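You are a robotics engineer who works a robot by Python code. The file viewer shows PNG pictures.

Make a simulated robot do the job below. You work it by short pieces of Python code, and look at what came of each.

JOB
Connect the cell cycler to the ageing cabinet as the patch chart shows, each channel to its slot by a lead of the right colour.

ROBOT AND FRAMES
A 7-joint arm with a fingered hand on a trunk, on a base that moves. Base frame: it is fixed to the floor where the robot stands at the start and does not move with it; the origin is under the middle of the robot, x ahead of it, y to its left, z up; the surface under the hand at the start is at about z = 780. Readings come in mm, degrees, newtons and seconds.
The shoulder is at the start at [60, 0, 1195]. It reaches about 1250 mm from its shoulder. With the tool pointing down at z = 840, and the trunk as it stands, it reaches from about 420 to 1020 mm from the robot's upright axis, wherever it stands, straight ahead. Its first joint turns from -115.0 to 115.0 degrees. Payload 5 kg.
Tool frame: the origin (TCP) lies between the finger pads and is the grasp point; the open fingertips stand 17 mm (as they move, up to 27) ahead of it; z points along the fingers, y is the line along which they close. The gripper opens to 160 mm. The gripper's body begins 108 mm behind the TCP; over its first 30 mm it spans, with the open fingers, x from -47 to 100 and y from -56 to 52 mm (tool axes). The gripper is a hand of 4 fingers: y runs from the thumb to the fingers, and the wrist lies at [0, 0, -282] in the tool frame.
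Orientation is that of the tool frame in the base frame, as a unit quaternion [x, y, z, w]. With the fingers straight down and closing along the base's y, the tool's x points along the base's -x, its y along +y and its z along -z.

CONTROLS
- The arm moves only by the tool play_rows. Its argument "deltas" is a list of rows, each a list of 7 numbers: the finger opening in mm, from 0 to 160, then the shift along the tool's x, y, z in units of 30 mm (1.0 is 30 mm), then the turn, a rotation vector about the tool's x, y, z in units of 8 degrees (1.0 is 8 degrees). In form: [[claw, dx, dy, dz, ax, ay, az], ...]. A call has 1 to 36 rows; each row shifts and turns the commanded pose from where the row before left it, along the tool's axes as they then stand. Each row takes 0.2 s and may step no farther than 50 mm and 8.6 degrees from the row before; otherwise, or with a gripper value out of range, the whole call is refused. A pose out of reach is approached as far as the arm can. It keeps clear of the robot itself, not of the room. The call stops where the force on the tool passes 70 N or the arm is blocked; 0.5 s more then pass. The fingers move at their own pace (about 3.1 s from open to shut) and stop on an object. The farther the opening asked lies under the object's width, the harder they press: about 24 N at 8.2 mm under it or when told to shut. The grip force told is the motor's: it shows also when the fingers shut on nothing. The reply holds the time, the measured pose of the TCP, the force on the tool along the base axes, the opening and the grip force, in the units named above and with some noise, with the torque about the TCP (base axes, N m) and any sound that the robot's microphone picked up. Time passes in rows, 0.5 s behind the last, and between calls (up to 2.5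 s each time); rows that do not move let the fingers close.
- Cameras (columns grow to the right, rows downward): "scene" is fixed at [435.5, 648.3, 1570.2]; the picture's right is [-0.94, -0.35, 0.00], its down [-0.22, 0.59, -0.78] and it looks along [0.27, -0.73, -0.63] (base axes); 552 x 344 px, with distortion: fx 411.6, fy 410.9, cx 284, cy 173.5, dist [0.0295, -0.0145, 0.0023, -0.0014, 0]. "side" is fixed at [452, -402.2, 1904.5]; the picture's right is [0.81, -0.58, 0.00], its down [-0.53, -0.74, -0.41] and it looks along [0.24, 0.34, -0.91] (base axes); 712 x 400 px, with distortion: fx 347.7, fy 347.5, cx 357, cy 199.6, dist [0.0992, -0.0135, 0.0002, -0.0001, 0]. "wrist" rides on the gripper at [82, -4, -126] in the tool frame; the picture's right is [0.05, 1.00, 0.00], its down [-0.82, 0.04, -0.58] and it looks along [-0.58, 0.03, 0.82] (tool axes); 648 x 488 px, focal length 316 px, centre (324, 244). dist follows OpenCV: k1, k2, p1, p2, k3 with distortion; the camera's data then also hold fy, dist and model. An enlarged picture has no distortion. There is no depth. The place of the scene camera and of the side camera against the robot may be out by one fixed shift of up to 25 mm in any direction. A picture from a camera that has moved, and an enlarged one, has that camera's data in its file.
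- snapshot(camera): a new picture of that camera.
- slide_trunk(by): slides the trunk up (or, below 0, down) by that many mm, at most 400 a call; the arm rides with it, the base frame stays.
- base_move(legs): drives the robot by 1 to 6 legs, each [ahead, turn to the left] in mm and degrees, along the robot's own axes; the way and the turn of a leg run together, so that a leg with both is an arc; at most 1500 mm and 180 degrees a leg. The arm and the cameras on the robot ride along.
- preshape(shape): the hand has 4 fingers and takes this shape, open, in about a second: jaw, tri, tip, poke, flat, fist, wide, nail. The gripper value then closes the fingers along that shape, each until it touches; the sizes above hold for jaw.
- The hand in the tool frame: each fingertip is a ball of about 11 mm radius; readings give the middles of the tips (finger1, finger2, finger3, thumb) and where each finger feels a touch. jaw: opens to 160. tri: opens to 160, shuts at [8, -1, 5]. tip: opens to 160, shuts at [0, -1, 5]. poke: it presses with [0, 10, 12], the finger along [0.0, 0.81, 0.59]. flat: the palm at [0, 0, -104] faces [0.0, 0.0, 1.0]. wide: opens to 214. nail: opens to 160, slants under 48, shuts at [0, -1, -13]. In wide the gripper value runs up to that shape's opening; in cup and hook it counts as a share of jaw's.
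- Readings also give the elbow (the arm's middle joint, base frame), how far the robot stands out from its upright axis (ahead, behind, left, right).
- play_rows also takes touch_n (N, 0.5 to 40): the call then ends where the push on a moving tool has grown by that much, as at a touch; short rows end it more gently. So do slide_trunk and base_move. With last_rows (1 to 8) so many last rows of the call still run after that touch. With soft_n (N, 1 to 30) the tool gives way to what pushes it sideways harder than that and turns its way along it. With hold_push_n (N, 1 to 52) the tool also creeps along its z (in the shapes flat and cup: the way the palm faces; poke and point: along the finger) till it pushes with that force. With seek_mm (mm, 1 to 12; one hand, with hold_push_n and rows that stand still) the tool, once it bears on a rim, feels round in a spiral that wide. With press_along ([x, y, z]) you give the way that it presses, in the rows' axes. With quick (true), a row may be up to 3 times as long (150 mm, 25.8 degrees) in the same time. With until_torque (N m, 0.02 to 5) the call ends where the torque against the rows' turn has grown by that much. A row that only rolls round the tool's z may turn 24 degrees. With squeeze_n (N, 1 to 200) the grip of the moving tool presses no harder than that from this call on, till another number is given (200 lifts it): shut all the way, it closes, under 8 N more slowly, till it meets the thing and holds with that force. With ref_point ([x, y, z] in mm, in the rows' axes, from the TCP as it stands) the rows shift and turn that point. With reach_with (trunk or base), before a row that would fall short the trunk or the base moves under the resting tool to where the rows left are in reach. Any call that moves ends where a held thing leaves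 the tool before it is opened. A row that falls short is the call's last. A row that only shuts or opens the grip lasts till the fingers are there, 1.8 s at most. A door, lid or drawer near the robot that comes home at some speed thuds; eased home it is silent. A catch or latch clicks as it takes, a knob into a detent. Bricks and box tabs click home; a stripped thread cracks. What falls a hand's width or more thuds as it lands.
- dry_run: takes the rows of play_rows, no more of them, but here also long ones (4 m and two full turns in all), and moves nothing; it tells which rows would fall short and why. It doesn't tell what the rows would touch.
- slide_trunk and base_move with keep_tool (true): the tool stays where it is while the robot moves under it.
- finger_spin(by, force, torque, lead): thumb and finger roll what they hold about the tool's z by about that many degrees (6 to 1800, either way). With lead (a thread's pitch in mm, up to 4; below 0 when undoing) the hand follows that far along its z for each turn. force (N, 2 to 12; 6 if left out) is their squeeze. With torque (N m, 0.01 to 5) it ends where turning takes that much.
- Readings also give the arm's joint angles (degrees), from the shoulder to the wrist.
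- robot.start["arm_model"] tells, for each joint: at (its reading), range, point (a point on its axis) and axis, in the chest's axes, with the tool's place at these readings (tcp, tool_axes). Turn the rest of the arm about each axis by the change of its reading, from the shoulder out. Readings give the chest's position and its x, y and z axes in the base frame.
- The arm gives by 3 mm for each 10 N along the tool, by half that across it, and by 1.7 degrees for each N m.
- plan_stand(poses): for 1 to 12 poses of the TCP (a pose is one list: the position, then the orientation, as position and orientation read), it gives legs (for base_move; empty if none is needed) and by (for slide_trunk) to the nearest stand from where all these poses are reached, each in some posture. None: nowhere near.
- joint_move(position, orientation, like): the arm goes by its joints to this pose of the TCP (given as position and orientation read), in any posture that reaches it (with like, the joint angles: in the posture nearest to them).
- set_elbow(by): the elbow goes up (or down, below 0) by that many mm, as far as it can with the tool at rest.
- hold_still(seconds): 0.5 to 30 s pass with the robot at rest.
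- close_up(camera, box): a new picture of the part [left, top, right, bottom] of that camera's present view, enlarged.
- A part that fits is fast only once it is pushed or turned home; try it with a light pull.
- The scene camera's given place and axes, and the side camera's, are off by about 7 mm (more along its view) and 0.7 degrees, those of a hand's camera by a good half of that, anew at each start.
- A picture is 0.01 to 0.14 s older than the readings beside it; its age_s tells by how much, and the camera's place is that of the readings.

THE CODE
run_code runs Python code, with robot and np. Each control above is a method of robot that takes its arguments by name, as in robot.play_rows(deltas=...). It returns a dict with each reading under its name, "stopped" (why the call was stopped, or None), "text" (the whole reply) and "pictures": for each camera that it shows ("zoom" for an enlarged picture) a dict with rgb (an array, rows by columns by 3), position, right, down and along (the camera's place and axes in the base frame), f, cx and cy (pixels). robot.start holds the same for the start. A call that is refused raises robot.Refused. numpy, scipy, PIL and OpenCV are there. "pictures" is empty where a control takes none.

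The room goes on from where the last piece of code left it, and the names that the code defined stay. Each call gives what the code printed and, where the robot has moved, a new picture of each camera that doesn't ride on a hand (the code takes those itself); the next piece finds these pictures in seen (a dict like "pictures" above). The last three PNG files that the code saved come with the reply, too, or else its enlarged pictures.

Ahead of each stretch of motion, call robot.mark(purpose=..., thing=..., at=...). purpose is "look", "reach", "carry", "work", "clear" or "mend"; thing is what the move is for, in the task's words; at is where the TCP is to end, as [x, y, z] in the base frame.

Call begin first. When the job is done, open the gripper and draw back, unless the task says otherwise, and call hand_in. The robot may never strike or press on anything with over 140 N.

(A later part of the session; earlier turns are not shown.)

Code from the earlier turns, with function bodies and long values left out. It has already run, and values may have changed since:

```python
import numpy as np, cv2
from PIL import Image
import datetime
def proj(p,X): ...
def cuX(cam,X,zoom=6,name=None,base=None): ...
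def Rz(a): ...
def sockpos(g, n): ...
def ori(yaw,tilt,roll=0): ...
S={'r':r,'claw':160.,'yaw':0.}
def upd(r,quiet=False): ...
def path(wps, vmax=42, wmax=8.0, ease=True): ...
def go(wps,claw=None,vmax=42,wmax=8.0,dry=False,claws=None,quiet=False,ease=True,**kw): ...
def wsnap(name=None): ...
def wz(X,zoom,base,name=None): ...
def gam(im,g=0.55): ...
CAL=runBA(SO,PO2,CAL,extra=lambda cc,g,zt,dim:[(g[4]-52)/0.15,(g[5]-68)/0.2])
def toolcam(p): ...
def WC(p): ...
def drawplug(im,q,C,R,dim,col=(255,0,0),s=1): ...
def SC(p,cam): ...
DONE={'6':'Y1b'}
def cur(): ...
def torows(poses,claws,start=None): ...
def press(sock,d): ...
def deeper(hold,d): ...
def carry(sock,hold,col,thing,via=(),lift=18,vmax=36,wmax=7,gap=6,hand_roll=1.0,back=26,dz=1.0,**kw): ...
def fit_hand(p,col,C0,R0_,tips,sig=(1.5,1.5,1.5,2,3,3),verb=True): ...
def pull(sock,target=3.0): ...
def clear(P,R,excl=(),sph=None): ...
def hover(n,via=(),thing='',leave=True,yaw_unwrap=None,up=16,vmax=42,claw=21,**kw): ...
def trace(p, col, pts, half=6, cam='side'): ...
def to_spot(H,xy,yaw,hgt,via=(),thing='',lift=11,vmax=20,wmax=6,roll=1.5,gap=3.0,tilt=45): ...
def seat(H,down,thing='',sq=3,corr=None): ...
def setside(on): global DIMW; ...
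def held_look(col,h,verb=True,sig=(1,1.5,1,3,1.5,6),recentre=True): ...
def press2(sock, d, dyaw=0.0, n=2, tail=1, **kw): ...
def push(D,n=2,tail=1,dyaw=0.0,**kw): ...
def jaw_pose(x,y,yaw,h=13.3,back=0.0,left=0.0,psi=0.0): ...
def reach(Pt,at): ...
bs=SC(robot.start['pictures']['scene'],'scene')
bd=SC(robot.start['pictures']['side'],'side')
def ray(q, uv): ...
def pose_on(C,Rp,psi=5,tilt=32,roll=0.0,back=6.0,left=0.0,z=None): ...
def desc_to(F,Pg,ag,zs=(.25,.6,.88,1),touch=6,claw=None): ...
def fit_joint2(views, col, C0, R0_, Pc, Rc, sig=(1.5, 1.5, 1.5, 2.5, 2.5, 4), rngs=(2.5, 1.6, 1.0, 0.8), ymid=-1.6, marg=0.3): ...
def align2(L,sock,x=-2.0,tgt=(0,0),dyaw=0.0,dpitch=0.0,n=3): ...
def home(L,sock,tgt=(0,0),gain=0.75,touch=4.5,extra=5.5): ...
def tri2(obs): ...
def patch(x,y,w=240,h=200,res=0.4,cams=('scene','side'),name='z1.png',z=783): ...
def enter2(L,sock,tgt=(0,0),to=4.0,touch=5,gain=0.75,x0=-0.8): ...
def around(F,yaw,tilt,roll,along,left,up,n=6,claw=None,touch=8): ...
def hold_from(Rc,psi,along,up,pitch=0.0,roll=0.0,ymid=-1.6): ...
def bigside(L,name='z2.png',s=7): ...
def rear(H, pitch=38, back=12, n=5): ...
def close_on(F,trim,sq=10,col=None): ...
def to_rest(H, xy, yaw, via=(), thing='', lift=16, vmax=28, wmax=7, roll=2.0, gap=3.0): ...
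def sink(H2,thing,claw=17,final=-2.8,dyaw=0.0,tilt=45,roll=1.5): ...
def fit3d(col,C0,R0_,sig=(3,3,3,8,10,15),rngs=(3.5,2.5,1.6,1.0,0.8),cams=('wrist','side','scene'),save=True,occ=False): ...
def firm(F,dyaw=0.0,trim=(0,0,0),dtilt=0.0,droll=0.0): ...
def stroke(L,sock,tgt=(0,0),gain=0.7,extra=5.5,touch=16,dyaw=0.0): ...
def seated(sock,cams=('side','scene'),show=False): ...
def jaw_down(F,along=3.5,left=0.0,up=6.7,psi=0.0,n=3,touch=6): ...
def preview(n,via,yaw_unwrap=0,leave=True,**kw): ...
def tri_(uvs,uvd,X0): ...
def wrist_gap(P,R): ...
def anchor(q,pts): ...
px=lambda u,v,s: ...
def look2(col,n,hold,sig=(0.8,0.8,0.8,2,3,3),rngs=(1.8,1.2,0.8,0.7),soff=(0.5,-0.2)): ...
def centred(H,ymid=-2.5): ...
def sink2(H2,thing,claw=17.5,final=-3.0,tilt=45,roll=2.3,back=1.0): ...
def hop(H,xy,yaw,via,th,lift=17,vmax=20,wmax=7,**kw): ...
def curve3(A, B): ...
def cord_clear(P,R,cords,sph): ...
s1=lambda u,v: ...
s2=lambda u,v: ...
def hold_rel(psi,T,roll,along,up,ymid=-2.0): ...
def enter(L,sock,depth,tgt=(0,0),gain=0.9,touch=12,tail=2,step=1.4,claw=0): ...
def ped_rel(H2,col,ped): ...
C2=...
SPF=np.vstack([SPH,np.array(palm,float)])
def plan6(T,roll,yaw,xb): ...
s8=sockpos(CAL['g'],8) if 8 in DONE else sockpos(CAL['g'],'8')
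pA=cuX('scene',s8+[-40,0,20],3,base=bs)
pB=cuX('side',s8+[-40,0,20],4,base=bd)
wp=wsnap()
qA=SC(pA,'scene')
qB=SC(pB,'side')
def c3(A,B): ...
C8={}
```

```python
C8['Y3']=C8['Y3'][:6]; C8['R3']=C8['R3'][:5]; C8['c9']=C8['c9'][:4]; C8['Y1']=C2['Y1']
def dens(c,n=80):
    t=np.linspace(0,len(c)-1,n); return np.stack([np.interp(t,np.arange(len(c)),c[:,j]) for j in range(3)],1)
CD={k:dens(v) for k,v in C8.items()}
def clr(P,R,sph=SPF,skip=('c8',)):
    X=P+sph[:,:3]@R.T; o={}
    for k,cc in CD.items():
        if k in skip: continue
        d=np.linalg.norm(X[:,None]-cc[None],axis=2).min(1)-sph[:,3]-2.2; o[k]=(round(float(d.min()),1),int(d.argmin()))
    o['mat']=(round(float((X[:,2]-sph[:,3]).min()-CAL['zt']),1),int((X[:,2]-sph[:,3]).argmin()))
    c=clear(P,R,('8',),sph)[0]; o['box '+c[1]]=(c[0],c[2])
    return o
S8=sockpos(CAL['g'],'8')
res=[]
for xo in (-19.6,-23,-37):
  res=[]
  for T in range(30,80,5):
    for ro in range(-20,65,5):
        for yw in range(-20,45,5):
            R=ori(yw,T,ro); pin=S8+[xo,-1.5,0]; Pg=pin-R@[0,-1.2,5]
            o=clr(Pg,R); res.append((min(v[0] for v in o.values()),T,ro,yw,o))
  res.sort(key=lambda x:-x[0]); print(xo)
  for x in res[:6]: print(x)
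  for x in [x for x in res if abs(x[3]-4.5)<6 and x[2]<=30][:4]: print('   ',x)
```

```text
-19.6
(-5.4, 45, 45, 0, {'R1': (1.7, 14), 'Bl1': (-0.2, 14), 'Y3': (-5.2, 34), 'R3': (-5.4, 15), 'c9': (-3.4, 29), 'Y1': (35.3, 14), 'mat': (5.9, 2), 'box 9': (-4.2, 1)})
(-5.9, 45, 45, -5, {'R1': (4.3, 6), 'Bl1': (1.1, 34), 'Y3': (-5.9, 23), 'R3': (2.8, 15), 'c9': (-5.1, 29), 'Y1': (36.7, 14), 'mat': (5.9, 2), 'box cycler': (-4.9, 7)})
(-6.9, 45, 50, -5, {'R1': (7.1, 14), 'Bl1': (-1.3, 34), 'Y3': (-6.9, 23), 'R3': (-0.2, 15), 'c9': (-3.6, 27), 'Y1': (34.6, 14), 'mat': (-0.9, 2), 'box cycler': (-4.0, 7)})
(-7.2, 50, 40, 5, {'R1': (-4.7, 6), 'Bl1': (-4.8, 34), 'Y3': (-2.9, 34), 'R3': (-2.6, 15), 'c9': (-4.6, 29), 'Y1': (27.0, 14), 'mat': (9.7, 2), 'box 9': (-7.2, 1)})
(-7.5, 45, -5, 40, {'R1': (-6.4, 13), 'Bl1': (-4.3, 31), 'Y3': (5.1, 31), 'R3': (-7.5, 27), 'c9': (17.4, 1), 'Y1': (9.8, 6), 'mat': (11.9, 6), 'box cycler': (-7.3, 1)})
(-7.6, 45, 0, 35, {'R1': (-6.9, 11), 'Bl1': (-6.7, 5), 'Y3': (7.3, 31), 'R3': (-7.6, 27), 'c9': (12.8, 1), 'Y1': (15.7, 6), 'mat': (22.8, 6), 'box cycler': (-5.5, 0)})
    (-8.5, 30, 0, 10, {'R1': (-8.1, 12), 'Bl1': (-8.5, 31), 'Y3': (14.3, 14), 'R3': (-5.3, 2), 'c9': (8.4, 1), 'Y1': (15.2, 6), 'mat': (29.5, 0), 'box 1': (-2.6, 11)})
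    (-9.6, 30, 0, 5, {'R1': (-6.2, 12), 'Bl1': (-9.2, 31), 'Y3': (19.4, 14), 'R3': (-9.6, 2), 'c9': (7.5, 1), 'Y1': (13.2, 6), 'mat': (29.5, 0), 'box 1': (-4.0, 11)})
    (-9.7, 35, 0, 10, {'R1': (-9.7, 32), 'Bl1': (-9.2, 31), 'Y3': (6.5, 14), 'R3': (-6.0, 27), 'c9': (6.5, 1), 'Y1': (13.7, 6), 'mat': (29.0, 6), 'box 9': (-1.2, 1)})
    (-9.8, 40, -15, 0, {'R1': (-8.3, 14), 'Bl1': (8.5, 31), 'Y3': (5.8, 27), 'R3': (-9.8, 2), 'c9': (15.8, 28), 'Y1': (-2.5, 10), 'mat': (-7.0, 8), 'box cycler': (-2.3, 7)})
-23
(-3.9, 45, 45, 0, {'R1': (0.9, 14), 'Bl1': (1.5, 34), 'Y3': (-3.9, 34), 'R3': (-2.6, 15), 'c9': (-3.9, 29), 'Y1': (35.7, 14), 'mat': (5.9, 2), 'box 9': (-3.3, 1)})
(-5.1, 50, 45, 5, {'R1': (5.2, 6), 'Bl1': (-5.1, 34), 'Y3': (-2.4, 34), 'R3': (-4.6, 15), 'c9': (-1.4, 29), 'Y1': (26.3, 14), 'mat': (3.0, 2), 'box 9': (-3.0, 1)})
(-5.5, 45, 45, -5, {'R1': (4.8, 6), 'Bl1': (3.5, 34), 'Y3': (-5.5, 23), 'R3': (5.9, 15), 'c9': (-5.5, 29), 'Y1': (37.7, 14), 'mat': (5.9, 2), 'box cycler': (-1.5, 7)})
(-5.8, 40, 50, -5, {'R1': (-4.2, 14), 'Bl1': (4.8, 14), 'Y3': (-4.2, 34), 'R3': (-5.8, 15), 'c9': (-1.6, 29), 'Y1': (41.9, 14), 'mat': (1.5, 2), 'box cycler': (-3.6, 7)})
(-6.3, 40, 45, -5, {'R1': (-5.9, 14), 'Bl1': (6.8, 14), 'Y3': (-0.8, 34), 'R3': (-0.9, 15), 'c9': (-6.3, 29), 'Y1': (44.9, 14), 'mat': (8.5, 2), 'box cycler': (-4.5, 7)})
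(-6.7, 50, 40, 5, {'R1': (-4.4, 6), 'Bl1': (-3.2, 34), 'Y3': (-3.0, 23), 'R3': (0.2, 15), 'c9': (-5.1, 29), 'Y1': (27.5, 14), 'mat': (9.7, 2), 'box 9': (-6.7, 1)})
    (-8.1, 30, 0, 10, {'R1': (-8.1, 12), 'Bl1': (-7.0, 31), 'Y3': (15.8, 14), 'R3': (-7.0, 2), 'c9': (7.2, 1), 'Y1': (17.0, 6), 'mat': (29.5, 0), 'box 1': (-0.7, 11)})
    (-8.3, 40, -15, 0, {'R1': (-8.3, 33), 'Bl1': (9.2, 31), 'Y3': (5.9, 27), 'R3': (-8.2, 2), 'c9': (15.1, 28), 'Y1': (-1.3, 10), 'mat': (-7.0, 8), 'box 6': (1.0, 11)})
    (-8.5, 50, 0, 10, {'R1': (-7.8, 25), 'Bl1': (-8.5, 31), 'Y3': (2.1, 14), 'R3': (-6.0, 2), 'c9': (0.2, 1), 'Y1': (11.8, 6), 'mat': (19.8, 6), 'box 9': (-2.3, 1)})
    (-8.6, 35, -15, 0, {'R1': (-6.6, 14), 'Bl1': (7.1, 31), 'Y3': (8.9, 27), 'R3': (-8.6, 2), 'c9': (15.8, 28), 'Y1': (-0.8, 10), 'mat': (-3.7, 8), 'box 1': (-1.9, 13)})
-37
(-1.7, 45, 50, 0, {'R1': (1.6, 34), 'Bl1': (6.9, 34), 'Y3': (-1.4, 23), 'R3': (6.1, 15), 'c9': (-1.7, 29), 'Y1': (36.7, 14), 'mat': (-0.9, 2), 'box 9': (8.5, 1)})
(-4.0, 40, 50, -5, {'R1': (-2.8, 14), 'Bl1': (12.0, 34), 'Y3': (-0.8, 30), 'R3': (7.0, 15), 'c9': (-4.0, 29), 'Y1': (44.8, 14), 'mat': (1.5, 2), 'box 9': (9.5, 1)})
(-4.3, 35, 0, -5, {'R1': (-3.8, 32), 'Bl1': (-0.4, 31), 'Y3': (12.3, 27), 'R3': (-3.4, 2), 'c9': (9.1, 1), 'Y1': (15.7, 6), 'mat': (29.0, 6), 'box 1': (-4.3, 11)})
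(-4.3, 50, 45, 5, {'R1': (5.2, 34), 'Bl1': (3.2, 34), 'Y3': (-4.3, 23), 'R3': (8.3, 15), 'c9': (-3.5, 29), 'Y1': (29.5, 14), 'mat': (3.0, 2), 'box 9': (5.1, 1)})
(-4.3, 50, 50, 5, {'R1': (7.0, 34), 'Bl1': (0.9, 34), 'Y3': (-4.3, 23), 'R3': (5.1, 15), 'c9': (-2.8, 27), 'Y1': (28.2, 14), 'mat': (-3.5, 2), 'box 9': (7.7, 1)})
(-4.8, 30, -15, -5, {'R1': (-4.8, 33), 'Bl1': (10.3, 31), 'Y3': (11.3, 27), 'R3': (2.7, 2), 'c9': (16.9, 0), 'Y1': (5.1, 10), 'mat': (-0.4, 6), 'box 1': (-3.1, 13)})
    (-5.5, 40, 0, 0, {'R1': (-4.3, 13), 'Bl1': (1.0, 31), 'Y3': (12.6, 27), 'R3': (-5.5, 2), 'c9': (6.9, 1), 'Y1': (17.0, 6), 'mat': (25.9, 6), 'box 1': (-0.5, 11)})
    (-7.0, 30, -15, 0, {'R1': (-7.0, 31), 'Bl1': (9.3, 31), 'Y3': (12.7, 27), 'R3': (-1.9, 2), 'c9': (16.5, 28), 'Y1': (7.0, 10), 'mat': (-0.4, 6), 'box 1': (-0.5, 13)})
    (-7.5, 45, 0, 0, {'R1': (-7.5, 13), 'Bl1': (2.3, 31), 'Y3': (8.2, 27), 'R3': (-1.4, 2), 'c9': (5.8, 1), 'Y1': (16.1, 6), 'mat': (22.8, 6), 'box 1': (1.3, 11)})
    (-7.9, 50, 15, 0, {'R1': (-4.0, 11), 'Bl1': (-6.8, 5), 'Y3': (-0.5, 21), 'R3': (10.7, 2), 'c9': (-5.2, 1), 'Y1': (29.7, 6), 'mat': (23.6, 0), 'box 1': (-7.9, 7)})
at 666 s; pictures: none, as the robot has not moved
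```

```python
# denser hand model (links interpolated)
def link(a,b,n=3): return [a+(b-a)*k/n for k in range(1,n)]
ex=[]
for i,j in [(0,28),(28,1),(1,29),(29,2),(2,27),(3,4),(4,30),(30,5),(5,31),(6,10),(7,11),(10,12),(11,13),(12,32),(13,33),(14,34)]: ex+=link(SPF[i],SPF[j],2)
SPG=np.vstack([SPF,ex])
def sweep(P,R,dirn,sph=SPG,skip=('c8',)):
    X=P+sph[:,:3]@R.T; o={}
    for k,cc in CD.items():
        if k in skip: continue
        D=X[:,None]-cc[None]; al=D@dirn; pe2=(D**2).sum(2)-al**2; rr=(sph[:,3]+2.2)[:,None]
        hit=pe2<rr**2; along=np.where(hit,al+np.sqrt(np.maximum(rr**2-pe2,0)),-1)
        m=along.max(); i,j=np.unravel_index(along.argmax(),along.shape)
        # sideways escape
        side=np.where(along>0,rr-np.sqrt(np.maximum(pe2,0)),0).max()
        o[k]=(int(max(m,0)),int(side),int(i))
    return o
res=[]
for xo in (-21,-36):
  res=[]
  for T in range(35,70,5):
    for ro in range(0,55,5):
        for yw in range(-10,30,5):
            R=ori(yw,T,ro); Pg=S8+[xo,-1.5,0]-R@[0,-1.2,5]
            o=clr(Pg,R); hard=min(v[0] for k,v in o.items() if k=='mat' or k.startswith('box'))
            if hard<0: continue
            for el in (35,50,65):
              for az in (0,15,30):
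                d=Rz(az)@np.array([np.cos(np.radians(el)),0,-np.sin(np.radians(el))]); sw=sweep(Pg,R,d)
                cost=sum(min(v[0],v[1]*2.5)**2 for v in sw.values())**.5
                res.append((round(cost),T,ro,yw,el,az,hard,sw))
  res.sort(key=lambda x:x[0]); print(xo,len(res))
  for x in res[:8]: print(x)
  for x in [x for x in res if x[2]<=20][:5]: print('   ',x)
```

```text
-21 18
(69, 60, 0, -5, 35, 0, 0.4, {'R1': (104, 21, 4), 'Bl1': (103, 14, 3), 'Y3': (107, 11, 0), 'R3': (0, 0, 0), 'c9': (0, 0, 0), 'Y1': (1, 3, 10)})
(69, 60, 0, -5, 35, 15, 0.4, {'R1': (84, 21, 42), 'Bl1': (89, 16, 4), 'Y3': (23, 8, 27), 'R3': (0, 0, 0), 'c9': (0, 0, 0), 'Y1': (1, 1, 10)})
(69, 60, 0, -5, 35, 30, 0.4, {'R1': (72, 22, 5), 'Bl1': (78, 15, 41), 'Y3': (110, 7, 3), 'R3': (0, 0, 0), 'c9': (0, 0, 0), 'Y1': (2, 0, 10)})
(73, 60, 0, -5, 65, 15, 0.4, {'R1': (42, 23, 45), 'Bl1': (69, 23, 41), 'Y3': (16, 7, 27), 'R3': (0, 0, 0), 'c9': (0, 0, 0), 'Y1': (1, 1, 10)})
(75, 60, 0, -5, 50, 0, 0.4, {'R1': (61, 22, 5), 'Bl1': (82, 18, 40), 'Y3': (85, 9, 0), 'R3': (0, 0, 0), 'c9': (0, 0, 0), 'Y1': (1, 3, 10)})
(75, 60, 0, -5, 65, 0, 0.4, {'R1': (47, 23, 5), 'Bl1': (75, 22, 4), 'Y3': (18, 8, 27), 'R3': (0, 0, 0), 'c9': (0, 0, 0), 'Y1': (1, 2, 10)})
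(76, 65, 35, -5, 65, 15, 0.5, {'R1': (59, 21, 21), 'Bl1': (31, 20, 30), 'Y3': (66, 13, 3), 'R3': (0, 0, 0), 'c9': (32, 23, 29), 'Y1': (0, 0, 0)})
(76, 65, 35, -5, 65, 30, 0.5, {'R1': (56, 20, 21), 'Bl1': (28, 21, 21), 'Y3': (73, 15, 3), 'R3': (0, 0, 0), 'c9': (33, 23, 37), 'Y1': (0, 0, 0)})
    (69, 60, 0, -5, 35, 0, 0.4, {'R1': (104, 21, 4), 'Bl1': (103, 14, 3), 'Y3': (107, 11, 0), 'R3': (0, 0, 0), 'c9': (0, 0, 0), 'Y1': (1, 3, 10)})
    (69, 60, 0, -5, 35, 15, 0.4, {'R1': (84, 21, 42), 'Bl1': (89, 16, 4), 'Y3': (23, 8, 27), 'R3': (0, 0, 0), 'c9': (0, 0, 0), 'Y1': (1, 1, 10)})
    (69, 60, 0, -5, 35, 30, 0.4, {'R1': (72, 22, 5), 'Bl1': (78, 15, 41), 'Y3': (110, 7, 3), 'R3': (0, 0, 0), 'c9': (0, 0, 0), 'Y1': (2, 0, 10)})
    (73, 60, 0, -5, 65, 15, 0.4, {'R1': (42, 23, 45), 'Bl1': (69, 23, 41), 'Y3': (16, 7, 27), 'R3': (0, 0, 0), 'c9': (0, 0, 0), 'Y1': (1, 1, 10)})
    (75, 60, 0, -5, 50, 0, 0.4, {'R1': (61, 22, 5), 'Bl1': (82, 18, 40), 'Y3': (85, 9, 0), 'R3': (0, 0, 0), 'c9': (0, 0, 0), 'Y1': (1, 3, 10)})
-36 1197
(25, 35, 30, -5, 65, 0, 2.0, {'R1': (15, 15, 14), 'Bl1': (12, 5, 42), 'Y3': (86, 2, 0), 'R3': (33, 0, 2), 'c9': (16, 17, 1), 'Y1': (0, 0, 0)})
(25, 35, 30, -5, 65, 15, 2.0, {'R1': (15, 15, 14), 'Bl1': (10, 6, 42), 'Y3': (0, 0, 0), 'R3': (42, 2, 2), 'c9': (17, 17, 1), 'Y1': (0, 0, 0)})
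(27, 35, 30, -5, 50, 15, 2.0, {'R1': (14, 14, 14), 'Bl1': (12, 6, 42), 'Y3': (0, 0, 0), 'R3': (0, 0, 0), 'c9': (20, 17, 1), 'Y1': (0, 0, 0)})
(27, 35, 35, -5, 65, 0, 2.1, {'R1': (17, 14, 14), 'Bl1': (0, 0, 0), 'Y3': (89, 3, 0), 'R3': (0, 0, 0), 'c9': (20, 17, 37), 'Y1': (0, 0, 0)})
(28, 35, 35, -5, 65, 15, 2.1, {'R1': (18, 14, 14), 'Bl1': (0, 0, 0), 'Y3': (0, 0, 0), 'R3': (0, 0, 0), 'c9': (21, 17, 1), 'Y1': (0, 0, 0)})
(29, 35, 30, -5, 65, 30, 2.0, {'R1': (16, 16, 14), 'Bl1': (8, 7, 42), 'Y3': (70, 4, 3), 'R3': (54, 4, 29), 'c9': (18, 16, 1), 'Y1': (0, 0, 0)})
(29, 35, 35, -5, 50, 15, 2.1, {'R1': (17, 15, 14), 'Bl1': (0, 0, 0), 'Y3': (0, 0, 0), 'R3': (0, 0, 0), 'c9': (24, 17, 1), 'Y1': (0, 0, 0)})
(29, 40, 30, -5, 65, 15, 3.9, {'R1': (18, 16, 50), 'Bl1': (15, 9, 30), 'Y3': (0, 0, 0), 'R3': (0, 0, 0), 'c9': (17, 16, 1), 'Y1': (0, 0, 0)})
    (46, 50, 10, 5, 50, 15, 1.0, {'R1': (24, 17, 34), 'Bl1': (59, 15, 4), 'Y3': (0, 0, 0), 'R3': (28, 3, 2), 'c9': (6, 14, 1), 'Y1': (0, 0, 0)})
    (46, 50, 10, 5, 65, 0, 1.0, {'R1': (27, 19, 50), 'Bl1': (58, 14, 4), 'Y3': (0, 0, 0), 'R3': (33, 5, 38), 'c9': (5, 17, 1), 'Y1': (0, 0, 0)})
    (47, 50, 5, 5, 65, 15, 2.8, {'R1': (28, 22, 50), 'Bl1': (58, 14, 4), 'Y3': (0, 0, 0), 'R3': (34, 6, 29), 'c9': (0, 7, 1), 'Y1': (0, 0, 0)})
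    (48, 55, 5, 5, 65, 15, 3.1, {'R1': (35, 15, 5), 'Bl1': (60, 13, 4), 'Y3': (3, 18, 21), 'R3': (27, 2, 38), 'c9': (2, 12, 1), 'Y1': (0, 0, 0)})
    (48, 60, 10, 0, 65, 15, 0.6, {'R1': (32, 22, 5), 'Bl1': (58, 13, 4), 'Y3': (14, 17, 21), 'R3': (0, 0, 0), 'c9': (6, 18, 1), 'Y1': (0, 0, 0)})
at 666 s; pictures: none, as the robot has not moved
```

```python
def hand(claw):
    s=SPG.copy(); k=(20.5-claw)/2
    for i in range(len(s)):
        if abs(s[i,0])<1 and s[i,2]>-100 and abs(s[i,1])>15: s[i,1]-=np.sign(s[i,1])*k*np.clip((s[i,2]+104)/110,0,1)
    return s
for T,ro,yw in [(35,30,-5),(35,25,-5),(37,28,-3),(40,30,-5),(35,30,0),(32,25,-3),(35,20,0)]:
    R=ori(yw,T,ro); Pg=S8+[-37,-3.0,0.2]-R@[0,-1.2,5]; d=Rz(15)@np.array([np.cos(np.radians(60)),0,-np.sin(np.radians(60))])
    print(T,ro,yw,Pg,clr(Pg,R,hand(8))); print('      ',sweep(Pg,R,d,hand(8)))
a8=[-4,35,28]; R8=ori(*a8); Pg8=S8+[-39,-3.2,0.2]-R8@[0,-1.2,5]
W8=[[828,262,915,-1,50,17],[826,160,945,-3,40,25],[838,56,918,*a8],[852,53.5,880,*a8],[*(Pg8+[-13,-1.5,20]),*a8]]
for p_,R_ in path(W8): print(p_.round(0),{k:v for k,v in clr(p_,R_,hand(22)).items() if v[0]<14})
print(go(W8+[[*Pg8,*a8]],dry=True))
```

```text
35 30 -5 [888.4  57.4 827.1] {'R1': (-11.9, 14), 'Bl1': (-1.6, 5), 'Y3': (12.9, 42), 'R3': (1.1, 27), 'c9': (-11.6, 37), 'Y1': (56.6, 6), 'mat': (21.7, 0), 'box 9': (3.2, 1)}
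       {'R1': (14, 15, 14), 'Bl1': (3, 3, 5), 'Y3': (74, 5, 3), 'R3': (0, 0, 0), 'c9': (13, 14, 37), 'Y1': (0, 0, 0)}
35 25 -5 [888.4  57.8 827.2] {'R1': (-14.5, 10), 'Bl1': (-7.8, 5), 'Y3': (18.0, 43), 'R3': (0.4, 39), 'c9': (-7.3, 37), 'Y1': (48.2, 6), 'mat': (22.9, 0), 'box 1': (-2.4, 7)}
       {'R1': (19, 16, 44), 'Bl1': (16, 8, 42), 'Y3': (75, 4, 3), 'R3': (32, 1, 2), 'c9': (8, 15, 1), 'Y1': (0, 0, 0)}
37 28 -3 [888.3  57.5 827. ] {'R1': (-14.1, 50), 'Bl1': (-4.8, 5), 'Y3': (15.0, 43), 'R3': (1.1, 27), 'c9': (-10.8, 37), 'Y1': (53.7, 6), 'mat': (22.2, 0), 'box 9': (2.5, 1)}
       {'R1': (16, 16, 44), 'Bl1': (11, 6, 42), 'Y3': (74, 4, 3), 'R3': (36, 1, 2), 'c9': (12, 15, 37), 'Y1': (0, 0, 0)}
40 30 -5 [888.1  57.6 826.9] {'R1': (-13.2, 10), 'Bl1': (-5.1, 5), 'Y3': (8.4, 21), 'R3': (9.0, 27), 'c9': (-11.9, 37), 'Y1': (54.2, 6), 'mat': (21.6, 0), 'box 9': (5.2, 1)}
       {'R1': (18, 16, 50), 'Bl1': (11, 6, 42), 'Y3': (74, 5, 3), 'R3': (0, 0, 0), 'c9': (14, 16, 37), 'Y1': (0, 0, 0)}
35 30 0 [888.5  57.2 827.1] {'R1': (-15.5, 14), 'Bl1': (0.1, 5), 'Y3': (8.8, 14), 'R3': (-7.1, 27), 'c9': (-12.9, 37), 'Y1': (60.3, 6), 'mat': (21.7, 0), 'box 9': (-0.6, 1)}
       {'R1': (15, 21, 14), 'Bl1': (0, 0, 5), 'Y3': (73, 4, 3), 'R3': (50, 7, 38), 'c9': (14, 17, 1), 'Y1': (0, 0, 0)}
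32 25 -3 [888.6  57.6 827.3] {'R1': (-14.5, 10), 'Bl1': (-5.3, 5), 'Y3': (16.3, 43), 'R3': (-5.7, 39), 'c9': (-7.2, 37), 'Y1': (51.1, 6), 'mat': (23.0, 0), 'box 1': (-3.3, 7)}
       {'R1': (18, 21, 44), 'Bl1': (12, 6, 42), 'Y3': (74, 4, 3), 'R3': (43, 7, 38), 'c9': (9, 15, 1), 'Y1': (0, 0, 0)}
35 20 0 [888.5  57.9 827.2] {'R1': (-13.5, 46), 'Bl1': (-12.6, 5), 'Y3': (16.6, 14), 'R3': (-7.6, 39), 'c9': (-3.9, 37), 'Y1': (43.8, 6), 'mat': (24.2, 0), 'box 1': (-11.0, 7)}
       {'R1': (20, 19, 10), 'Bl1': (25, 12, 30), 'Y3': (75, 3, 3), 'R3': (42, 10, 38), 'c9': (6, 15, 1), 'Y1': (0, 0, 0)}
[840. 275. 862.] {}
[832. 270. 893.] {}
[827. 249. 925.] {}
[826. 211. 938.] {}
[826. 171. 945.] {}
[827. 131. 943.] {}
[830.  91. 936.] {}
[838.  56. 919.] {}
[852.  54. 881.] {'Y3': (5.6, 0)}
[865.  55. 858.] {'Bl1': (4.0, 4), 'Y3': (9.8, 40), 'R3': (4.8, 2)}
[873.  56. 847.] {'R1': (7.8, 44), 'Bl1': (1.4, 41), 'Y3': (11.8, 4), 'R3': (1.7, 2), 'c9': (5.8, 1)}
('every row is in reach\nfingertips at the last pose, as now bent (base frame): [[863.0, 171.0, 883.0], [893.0, 77.0, 834.0], [912.0, 150.0, 910.0], [889.0, 38.0, 815.0]]', 12)
at 666 s; pictures: scene, side
```

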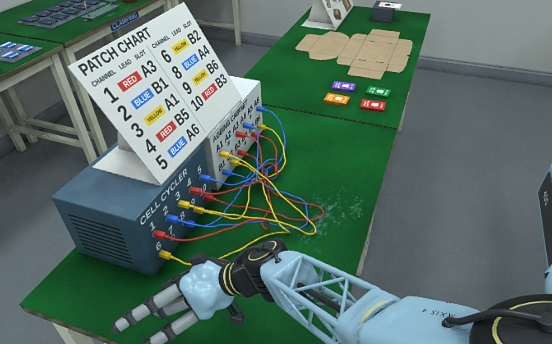

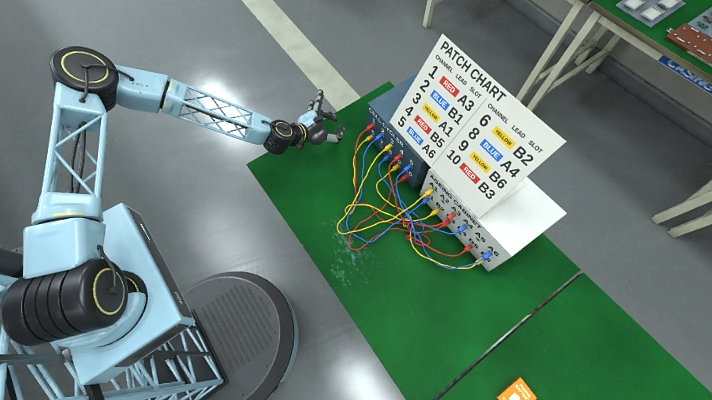

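```python
a8=[-3,36,31]; R8=ori(*a8); Pg8=S8+[-39,-3.2,0.2]-R8@[0,-1.2,5]
print(Pg8,clr(Pg8+[3,0,0],R8,hand(8)))
robot.mark(purpose='reach',thing='blue plug in channel 8',at=[float(x) for x in Pg8])
W8=[[828,262,915,-1,50,17],[826,160,945,-3,40,26],[838,57,918,*a8],[852,54,880,*a8]]
r=go(W8)
print(r['text'])
wp=wsnap(); Image.fromarray(cv2.resize(gam(wp['rgb'],.75),None,fx=2,fy=2,interpolation=cv2.INTER_CUBIC)).save('z3.png')
pB=cuX('side',S8+[-40,0,20],4,base=bd); Image.fromarray(cv2.resize(gam(pB['rgb'],.75),None,fx=2,fy=2,interpolation=cv2.INTER_CUBIC)).save('z2.png')
```

```text
[886.3  57.1 827. ] {'R1': (-15.3, 14), 'Bl1': (0.0, 5), 'Y3': (11.2, 42), 'R3': (-1.5, 27), 'c9': (-13.4, 37), 'Y1': (58.8, 6), 'mat': (21.4, 0), 'box 9': (1.1, 1)}
t 668.1 P [851.9  53.6 881.7] ypr [-2.7 36.1 31.3] F [0.1, -0.7, -1.0] M [-0.02, -0.05, 0.0] w 21.4 g 0.0 stop None
clock: 668.1
position: [851.9, 53.6, 881.7]
orientation: [0.105, 0.913, 0.249, 0.304]
ft_force: [0.1, -0.7, -1.0]
ft_torque: [-0.02, -0.05, 0.0]
grip_width: 21.4
grasp_force: 0.0
shape: tip
fingertips: [[30.2, 125.0, -15.1], [-0.5, 21.1, 5.9], [-29.8, 122.2, -12.3], [0.0, -23.7, 3.7]]
joint angles: [-34.3, 67.2, -53.2, 107.9, -52.5, -65.5, 12.8]
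elbow: [468.4, 233.7, 1364.7]
joints allow a turn about the tool's z of: [360.0, -160.0]
trunk travel left (down, up): [-550.0, 440.0]
robot x, y, heading: [3.1, -1.0, -0.1]
stands out: [892.0, 310.0, 350.0, 350.0]
chest position: [-0.5, -0.0, 1194.4]
chest axes: [[1.0, -0.0001, -0.0001], [0.0001, 1.0, -0.0001], [0.0001, 0.0001, 1.0]]
at 668 s; pictures: scene, side, z3.png, z2.png
```

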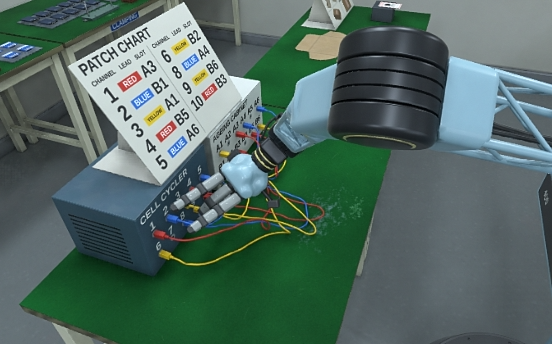

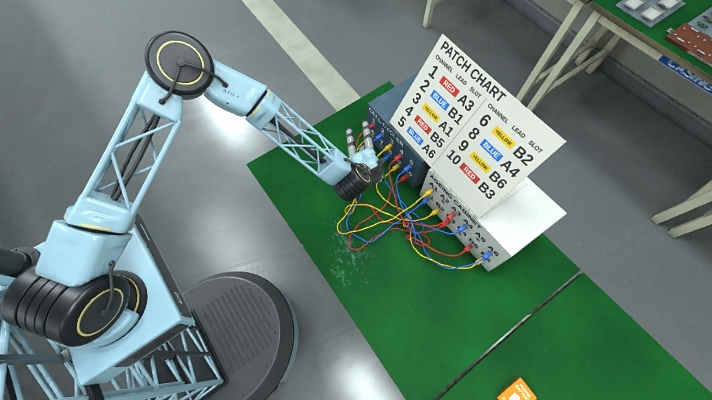

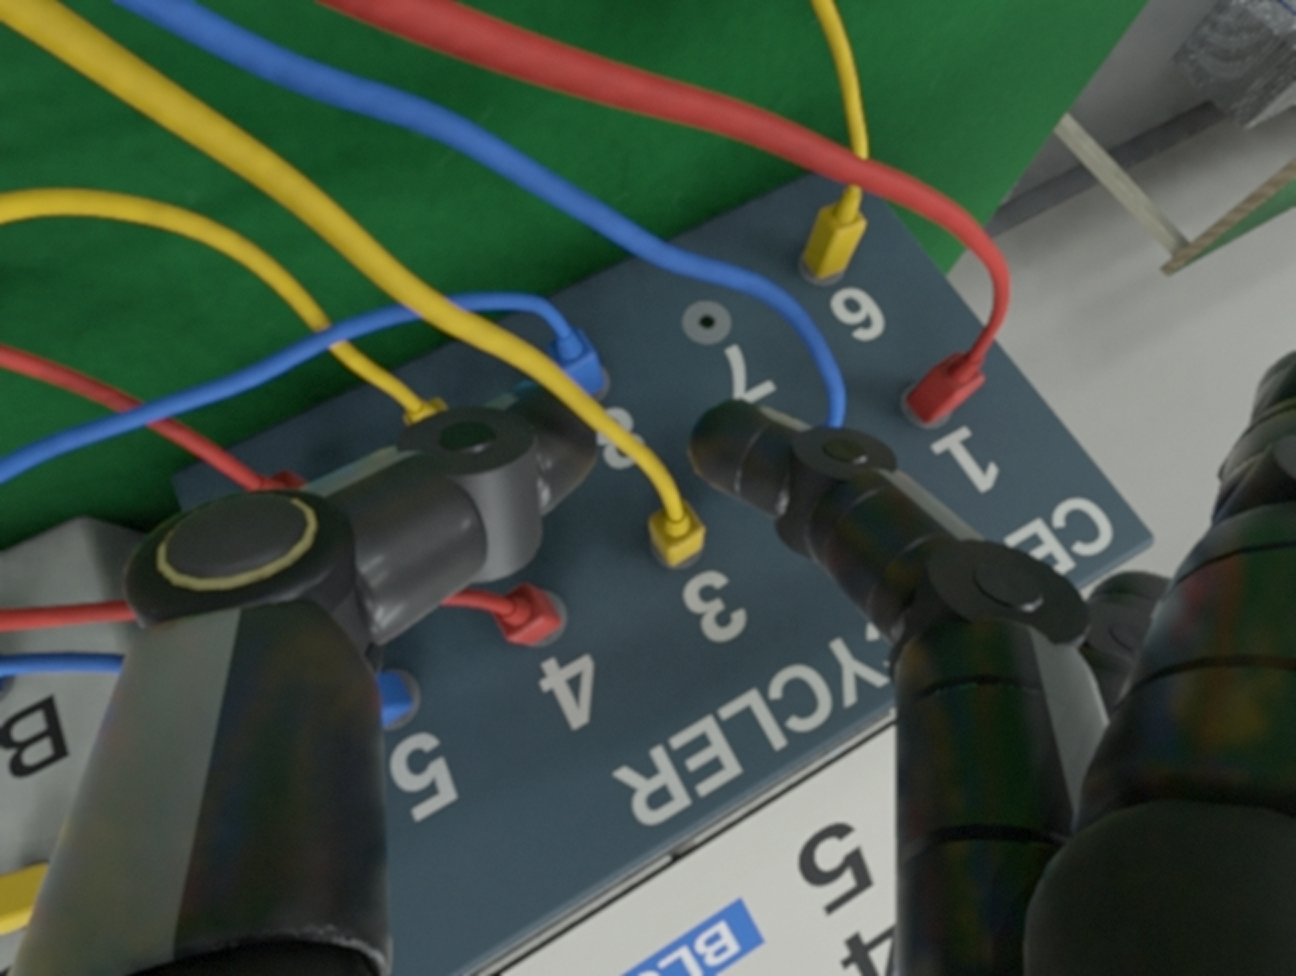

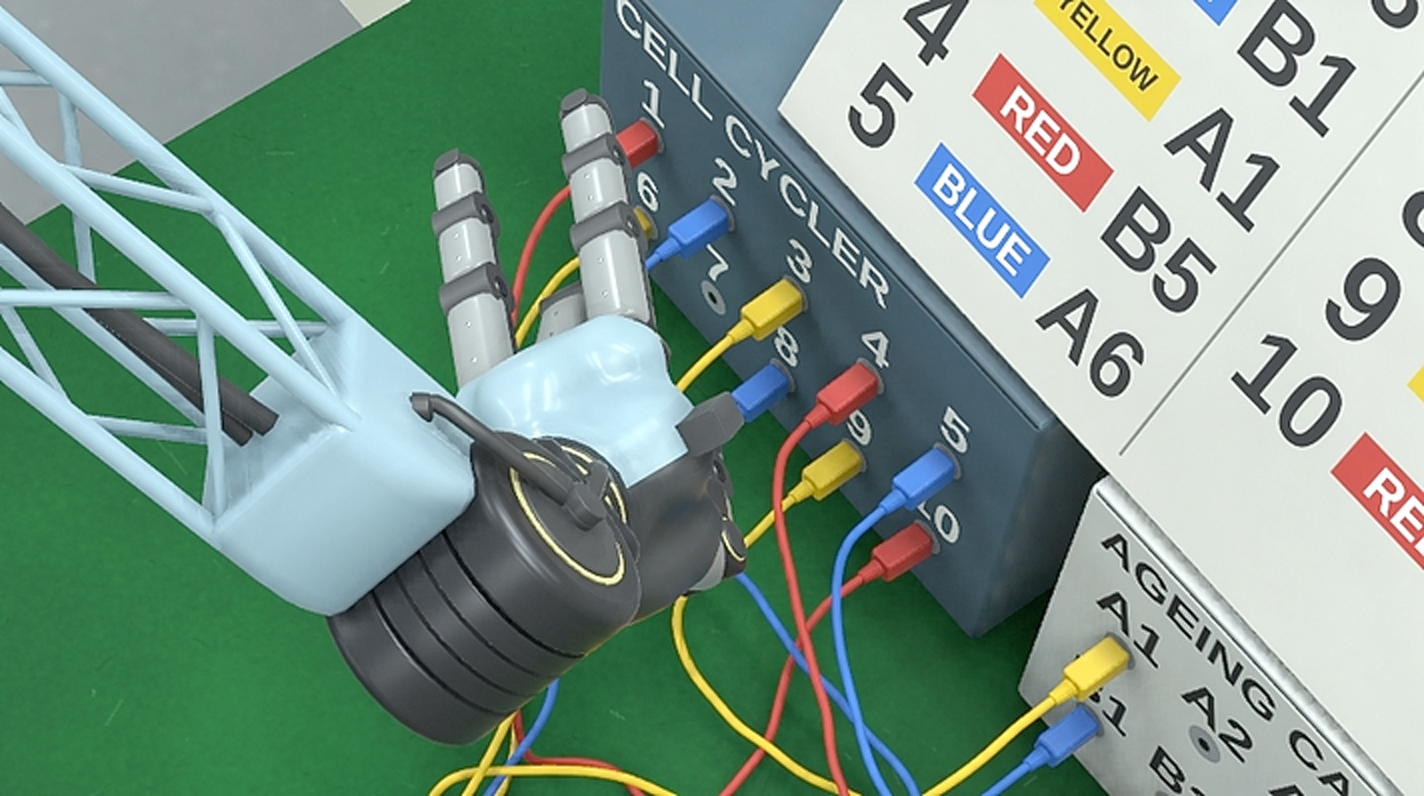

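```python
F8=fit3d('B',S8+[-14.4,-1.3,0.1],Rz(4.5),sig=(2,2,2,4,4,6),rngs=(2.5,1.6,1.0,0.8),cams=('wrist','side'))
X=Pg8+hand(14)[:,:3]@R8.T
print(clr(Pg8,R8,hand(14),skip=()))
r=go([[*(Pg8+[-14,-1.5,21]),*a8],[*(Pg8+[-4,-0.5,5]),*a8]],vmax=6,claws=lambda i,n,p:20.5 if i<n*0.4 else 13,touch_n=4)
print(r.get('touch'),r['fingertips'])
wp=wsnap(); Image.fromarray(cv2.resize(gam(wp['rgb'],.75),None,fx=2,fy=2,interpolation=cv2.INTER_CUBIC)).save('z3.png')
pA=cuX('scene',S8+[-40,0,20],3,base=bs); Image.fromarray(cv2.resize(gam(pA['rgb'],.75),None,fx=2,fy=2,interpolation=cv2.INTER_CUBIC)).save('z2.png')
```

```text
C [915.6  61.6 819. ] ypr [ 1.8 -7.2 -0.7] edges [31, 56] fit [ 1.8  1.6 -3.8 -2.7 -7.2 -0.7]
{'R1': (-12.7, 14), 'Bl1': (-1.2, 5), 'Y3': (13.0, 42), 'R3': (1.0, 27), 'c8': (-17.0, 2), 'c9': (-14.5, 37), 'Y1': (60.0, 6), 'mat': (19.9, 0), 'box 9': (3.4, 36)}
t 671.1 P [884.2  56.4 831.3] ypr [-3.4 36.  31.1] F [-0.4, 0.3, 0.6] M [0.02, 0.01, 0.05] w 11.8 g 0.1 stop None
None [[30.2, 125.0, -15.1], [0.5, 17.3, 6.4], [-30.1, 125.2, -15.0], [-0.9, -19.7, 3.6]]
at 671 s; pictures: scene, side, z1.png, z3.png, z2.png
```

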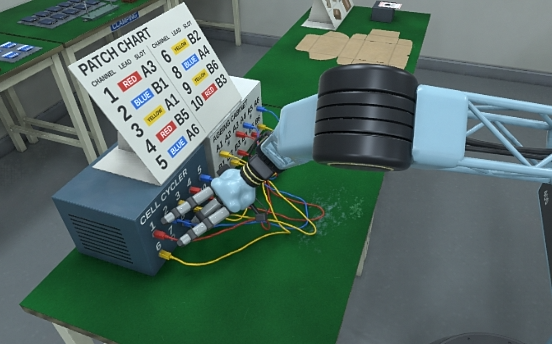

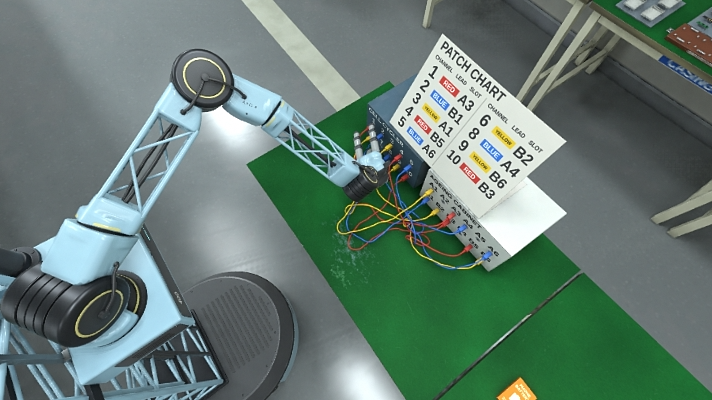

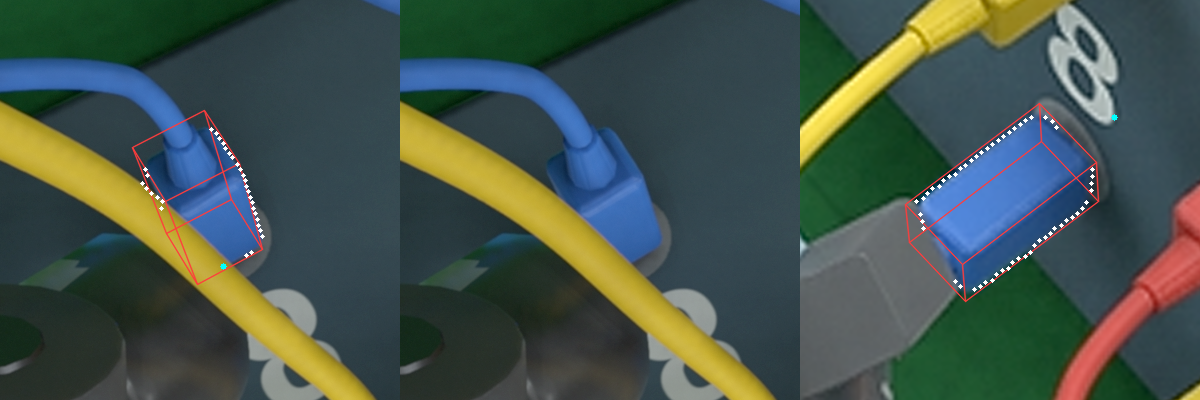

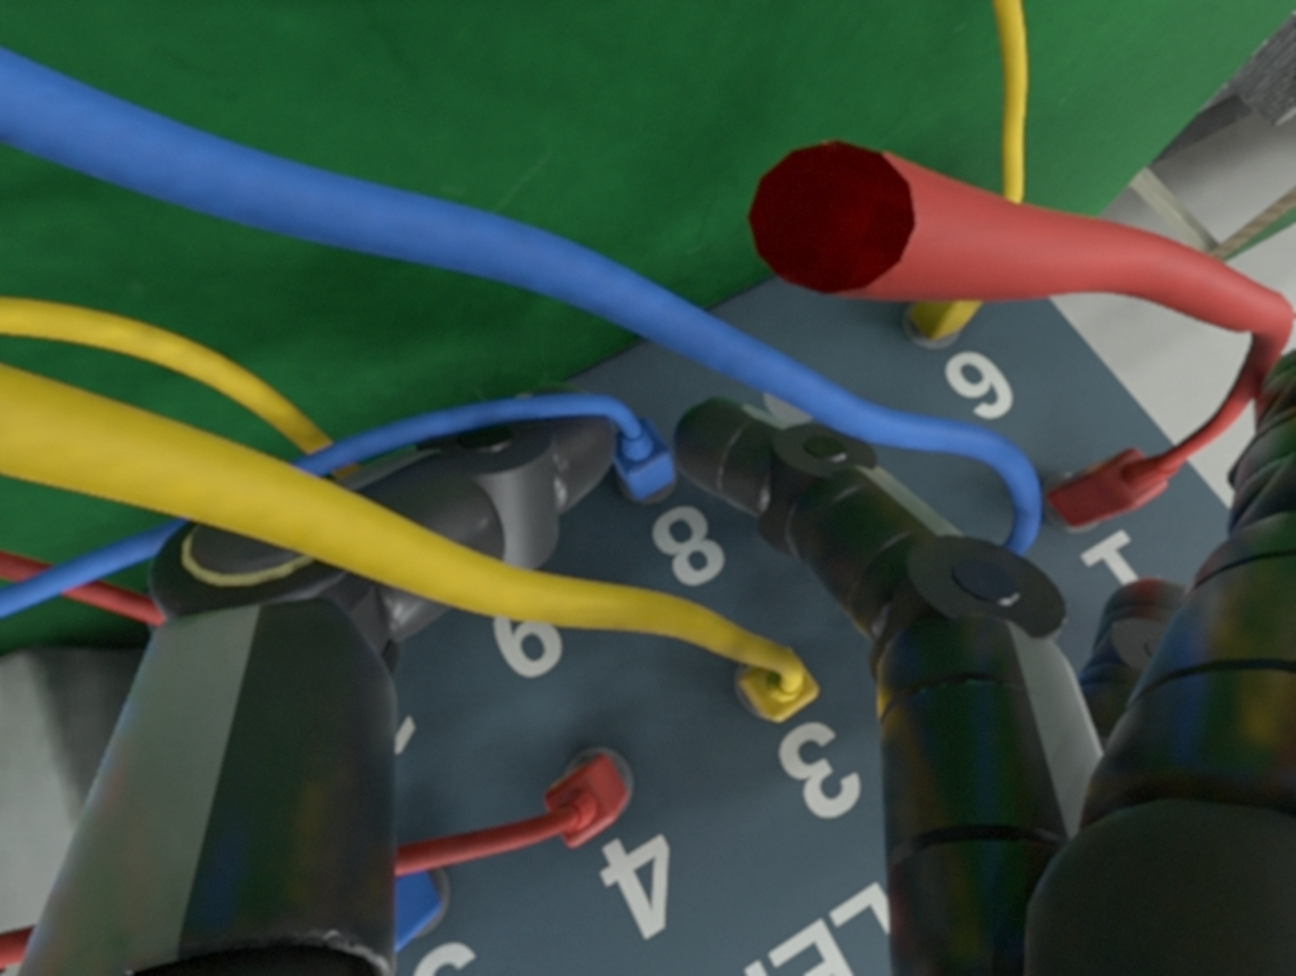

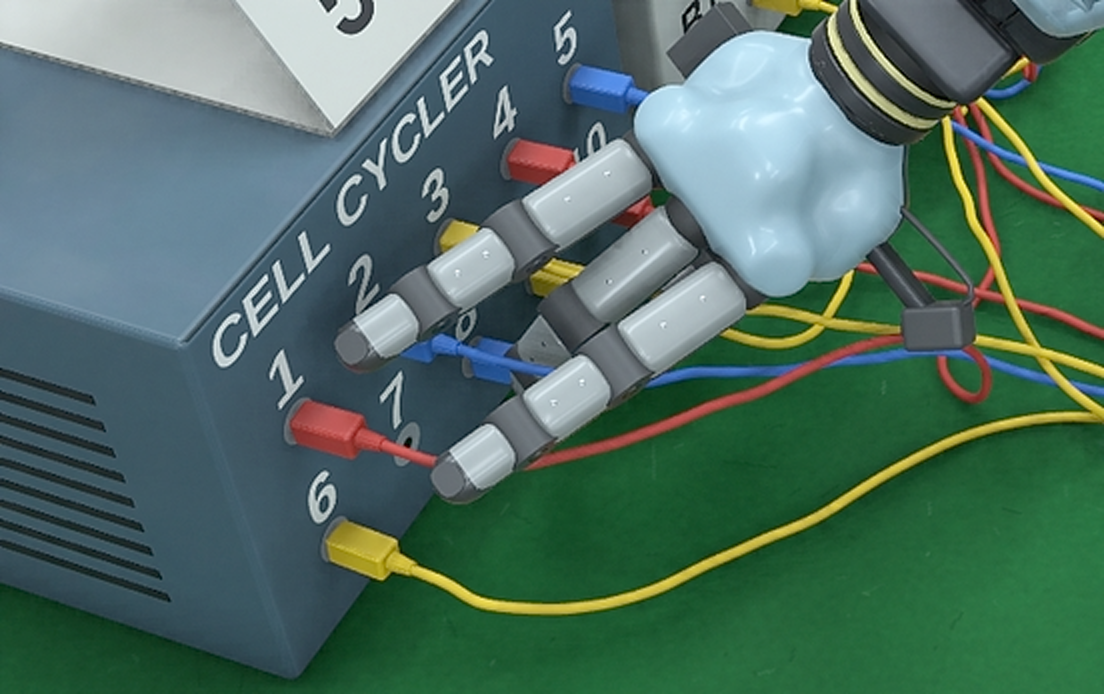

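```python
wp=wsnap(); Pc,Rc=toolcam(wp)
p=wz(S8+[-25,-2,0],4,wp); q=WC(p)
im=cv2.resize(gam(p['rgb'],.7),None,fx=2,fy=2,interpolation=cv2.INTER_CUBIC)
drawplug(im,q,S8+[-14.4,-1.3,0.1],Rz(4.5),CAL['dim'],col=(255,60,60),s=2)
for t_ in (S['r']['fingertips'][1],S['r']['fingertips'][3]):
    X=Pc+Rc@np.array(t_); print('tip',X)
    u,v=proj(q,X)*2; rad=11/np.dot(X-q['position'],q['along'])*q['f']*2
    cv2.circle(im,(int(u),int(v)),int(rad),(0,255,0),1)
u,v=proj(q,S8)*2; cv2.circle(im,(int(u),int(v)),3,(0,255,255),-1)
Image.fromarray(im).save('z1.png'); print(Pc,S['r']['position'])
```

```text
tip [889.3  74.7 834. ]
tip [886.9  41.5 817.5]
[884.9  57.3 829.8] [884.2, 56.4, 831.3]
at 671 s; pictures: z1.png
```

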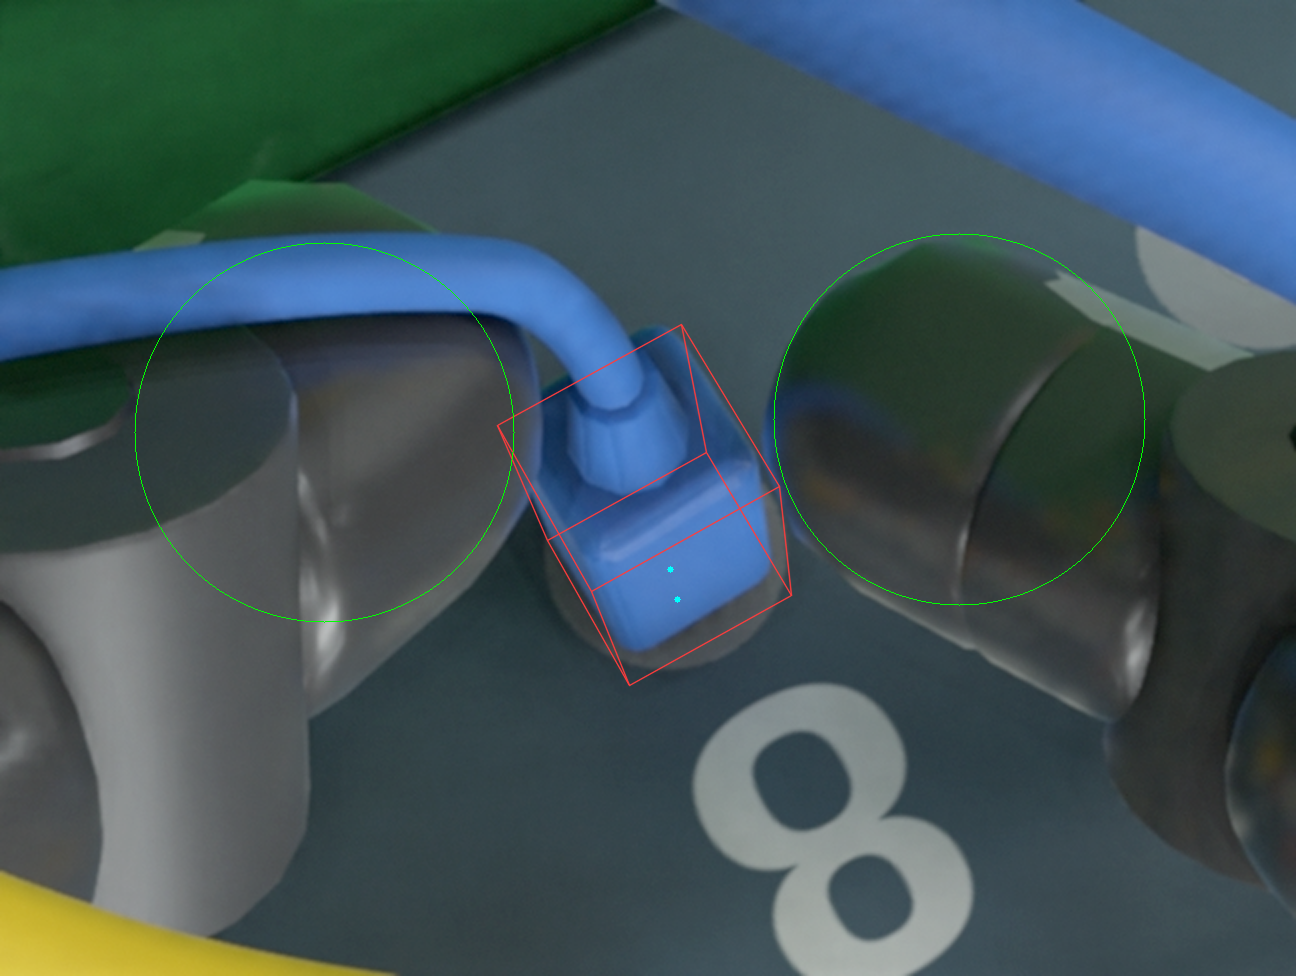

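```python
P,R,a=cur()
for t_ in S['r']['fingertips']: print(P+R@np.array(t_)+[5,0,-3.3])
print(clr(P+[5,0,-3.3],R,hand(5)))
robot.mark(purpose='work',thing='blue plug in channel 8',at=[float(x) for x in P+[5,0,-3.3]])
ps=[(P+[0.5,-0.2,-2],R),(P+[1.2,-0.4,-3.4],R),(P+[2.2,-0.4,-3.4],R)]
cl=[9,4,4]
for k in range(1,7): ps.append((P+[2.2+1.2*k,-0.4+0.15*k,-3.4],R)); cl.append(4)
ps+=[ps[-1]]*2; cl+=[4,4]
r=upd(robot.play_rows(deltas=torows(ps,cl,(P,R)),touch_n=15,squeeze_n=12)); S['claw']=4
print(r['text'])
def view8():
    wp=wsnap(); Pc,Rc=toolcam(wp)
    p=wz(S8+[-25,-2,0],4,wp); Image.fromarray(cv2.resize(gam(p['rgb'],.7),None,fx=2,fy=2,interpolation=cv2.INTER_CUBIC)).save('z1.png')
    p=cuX('scene',S8+[-10,0,10],6,base=bs); Image.fromarray(cv2.resize(gam(p['rgb'],.75),None,fx=2,fy=2,interpolation=cv2.INTER_CUBIC)).save('z2.png')
    p=cuX('side',S8+[-10,0,10],6,base=bd); Image.fromarray(cv2.resize(gam(p['rgb'],.75),None,fx=2,fy=2,interpolation=cv2.INTER_CUBIC)).save('z3.png')
view8()
```

```text
[862.5 168.1 887.9]
[893.6  73.8 832.3]
[910.2 147.1 918.2]
[891.1  40.6 815.8]
{'R1': (-14.7, 14), 'Bl1': (1.4, 5), 'Y3': (9.8, 42), 'R3': (-1.2, 27), 'c9': (-12.0, 37), 'Y1': (59.7, 6), 'mat': (23.1, 0), 'box 9': (1.5, 1)}
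t 673.8 P [888.4  57.  829.6] ypr [-2.9 36.  31.2] F [-12.9, 1.0, 2.3] M [-0.01, 0.0, 0.16] w 3.3 g 0.7 stop None
clock: 673.8
position: [888.4, 57.0, 829.6]
orientation: [0.106, 0.914, 0.248, 0.304]
ft_force: [-12.9, 1.0, 2.3]
mean force: [-12.29, 0.78, 1.53]
ft_torque: [-0.01, 0.0, 0.16]
grip_width: 3.3
grasp_force: 0.7
shape: tip
fingertips: [[29.6, 121.4, -12.6], [-0.3, 9.7, 5.9], [-29.2, 121.9, -12.6], [-0.1, -14.7, 4.1]]
touch: [-, [-5.3, 6.8, 10.5], -, [1.2, -2.6, 8.9]]
joint angles: [-31.4, 72.9, -50.4, 100.2, -50.0, -63.1, 14.0]
elbow: [492.4, 225.1, 1315.8]
joints allow a turn about the tool's z of: [360.0, -140.0]
trunk travel left (down, up): [-550.0, 440.0]
robot x, y, heading: [3.1, -1.0, -0.1]
stands out: [929.0, 310.0, 350.0, 350.0]
chest position: [0.4, 0.1, 1194.6]
chest axes: [[1.0, 0.0, 0.0005], [0.0, 1.0, -0.0002], [-0.0005, 0.0002, 1.0]]
at 674 s; pictures: scene, side, z1.png, z2.png, z3.png
```

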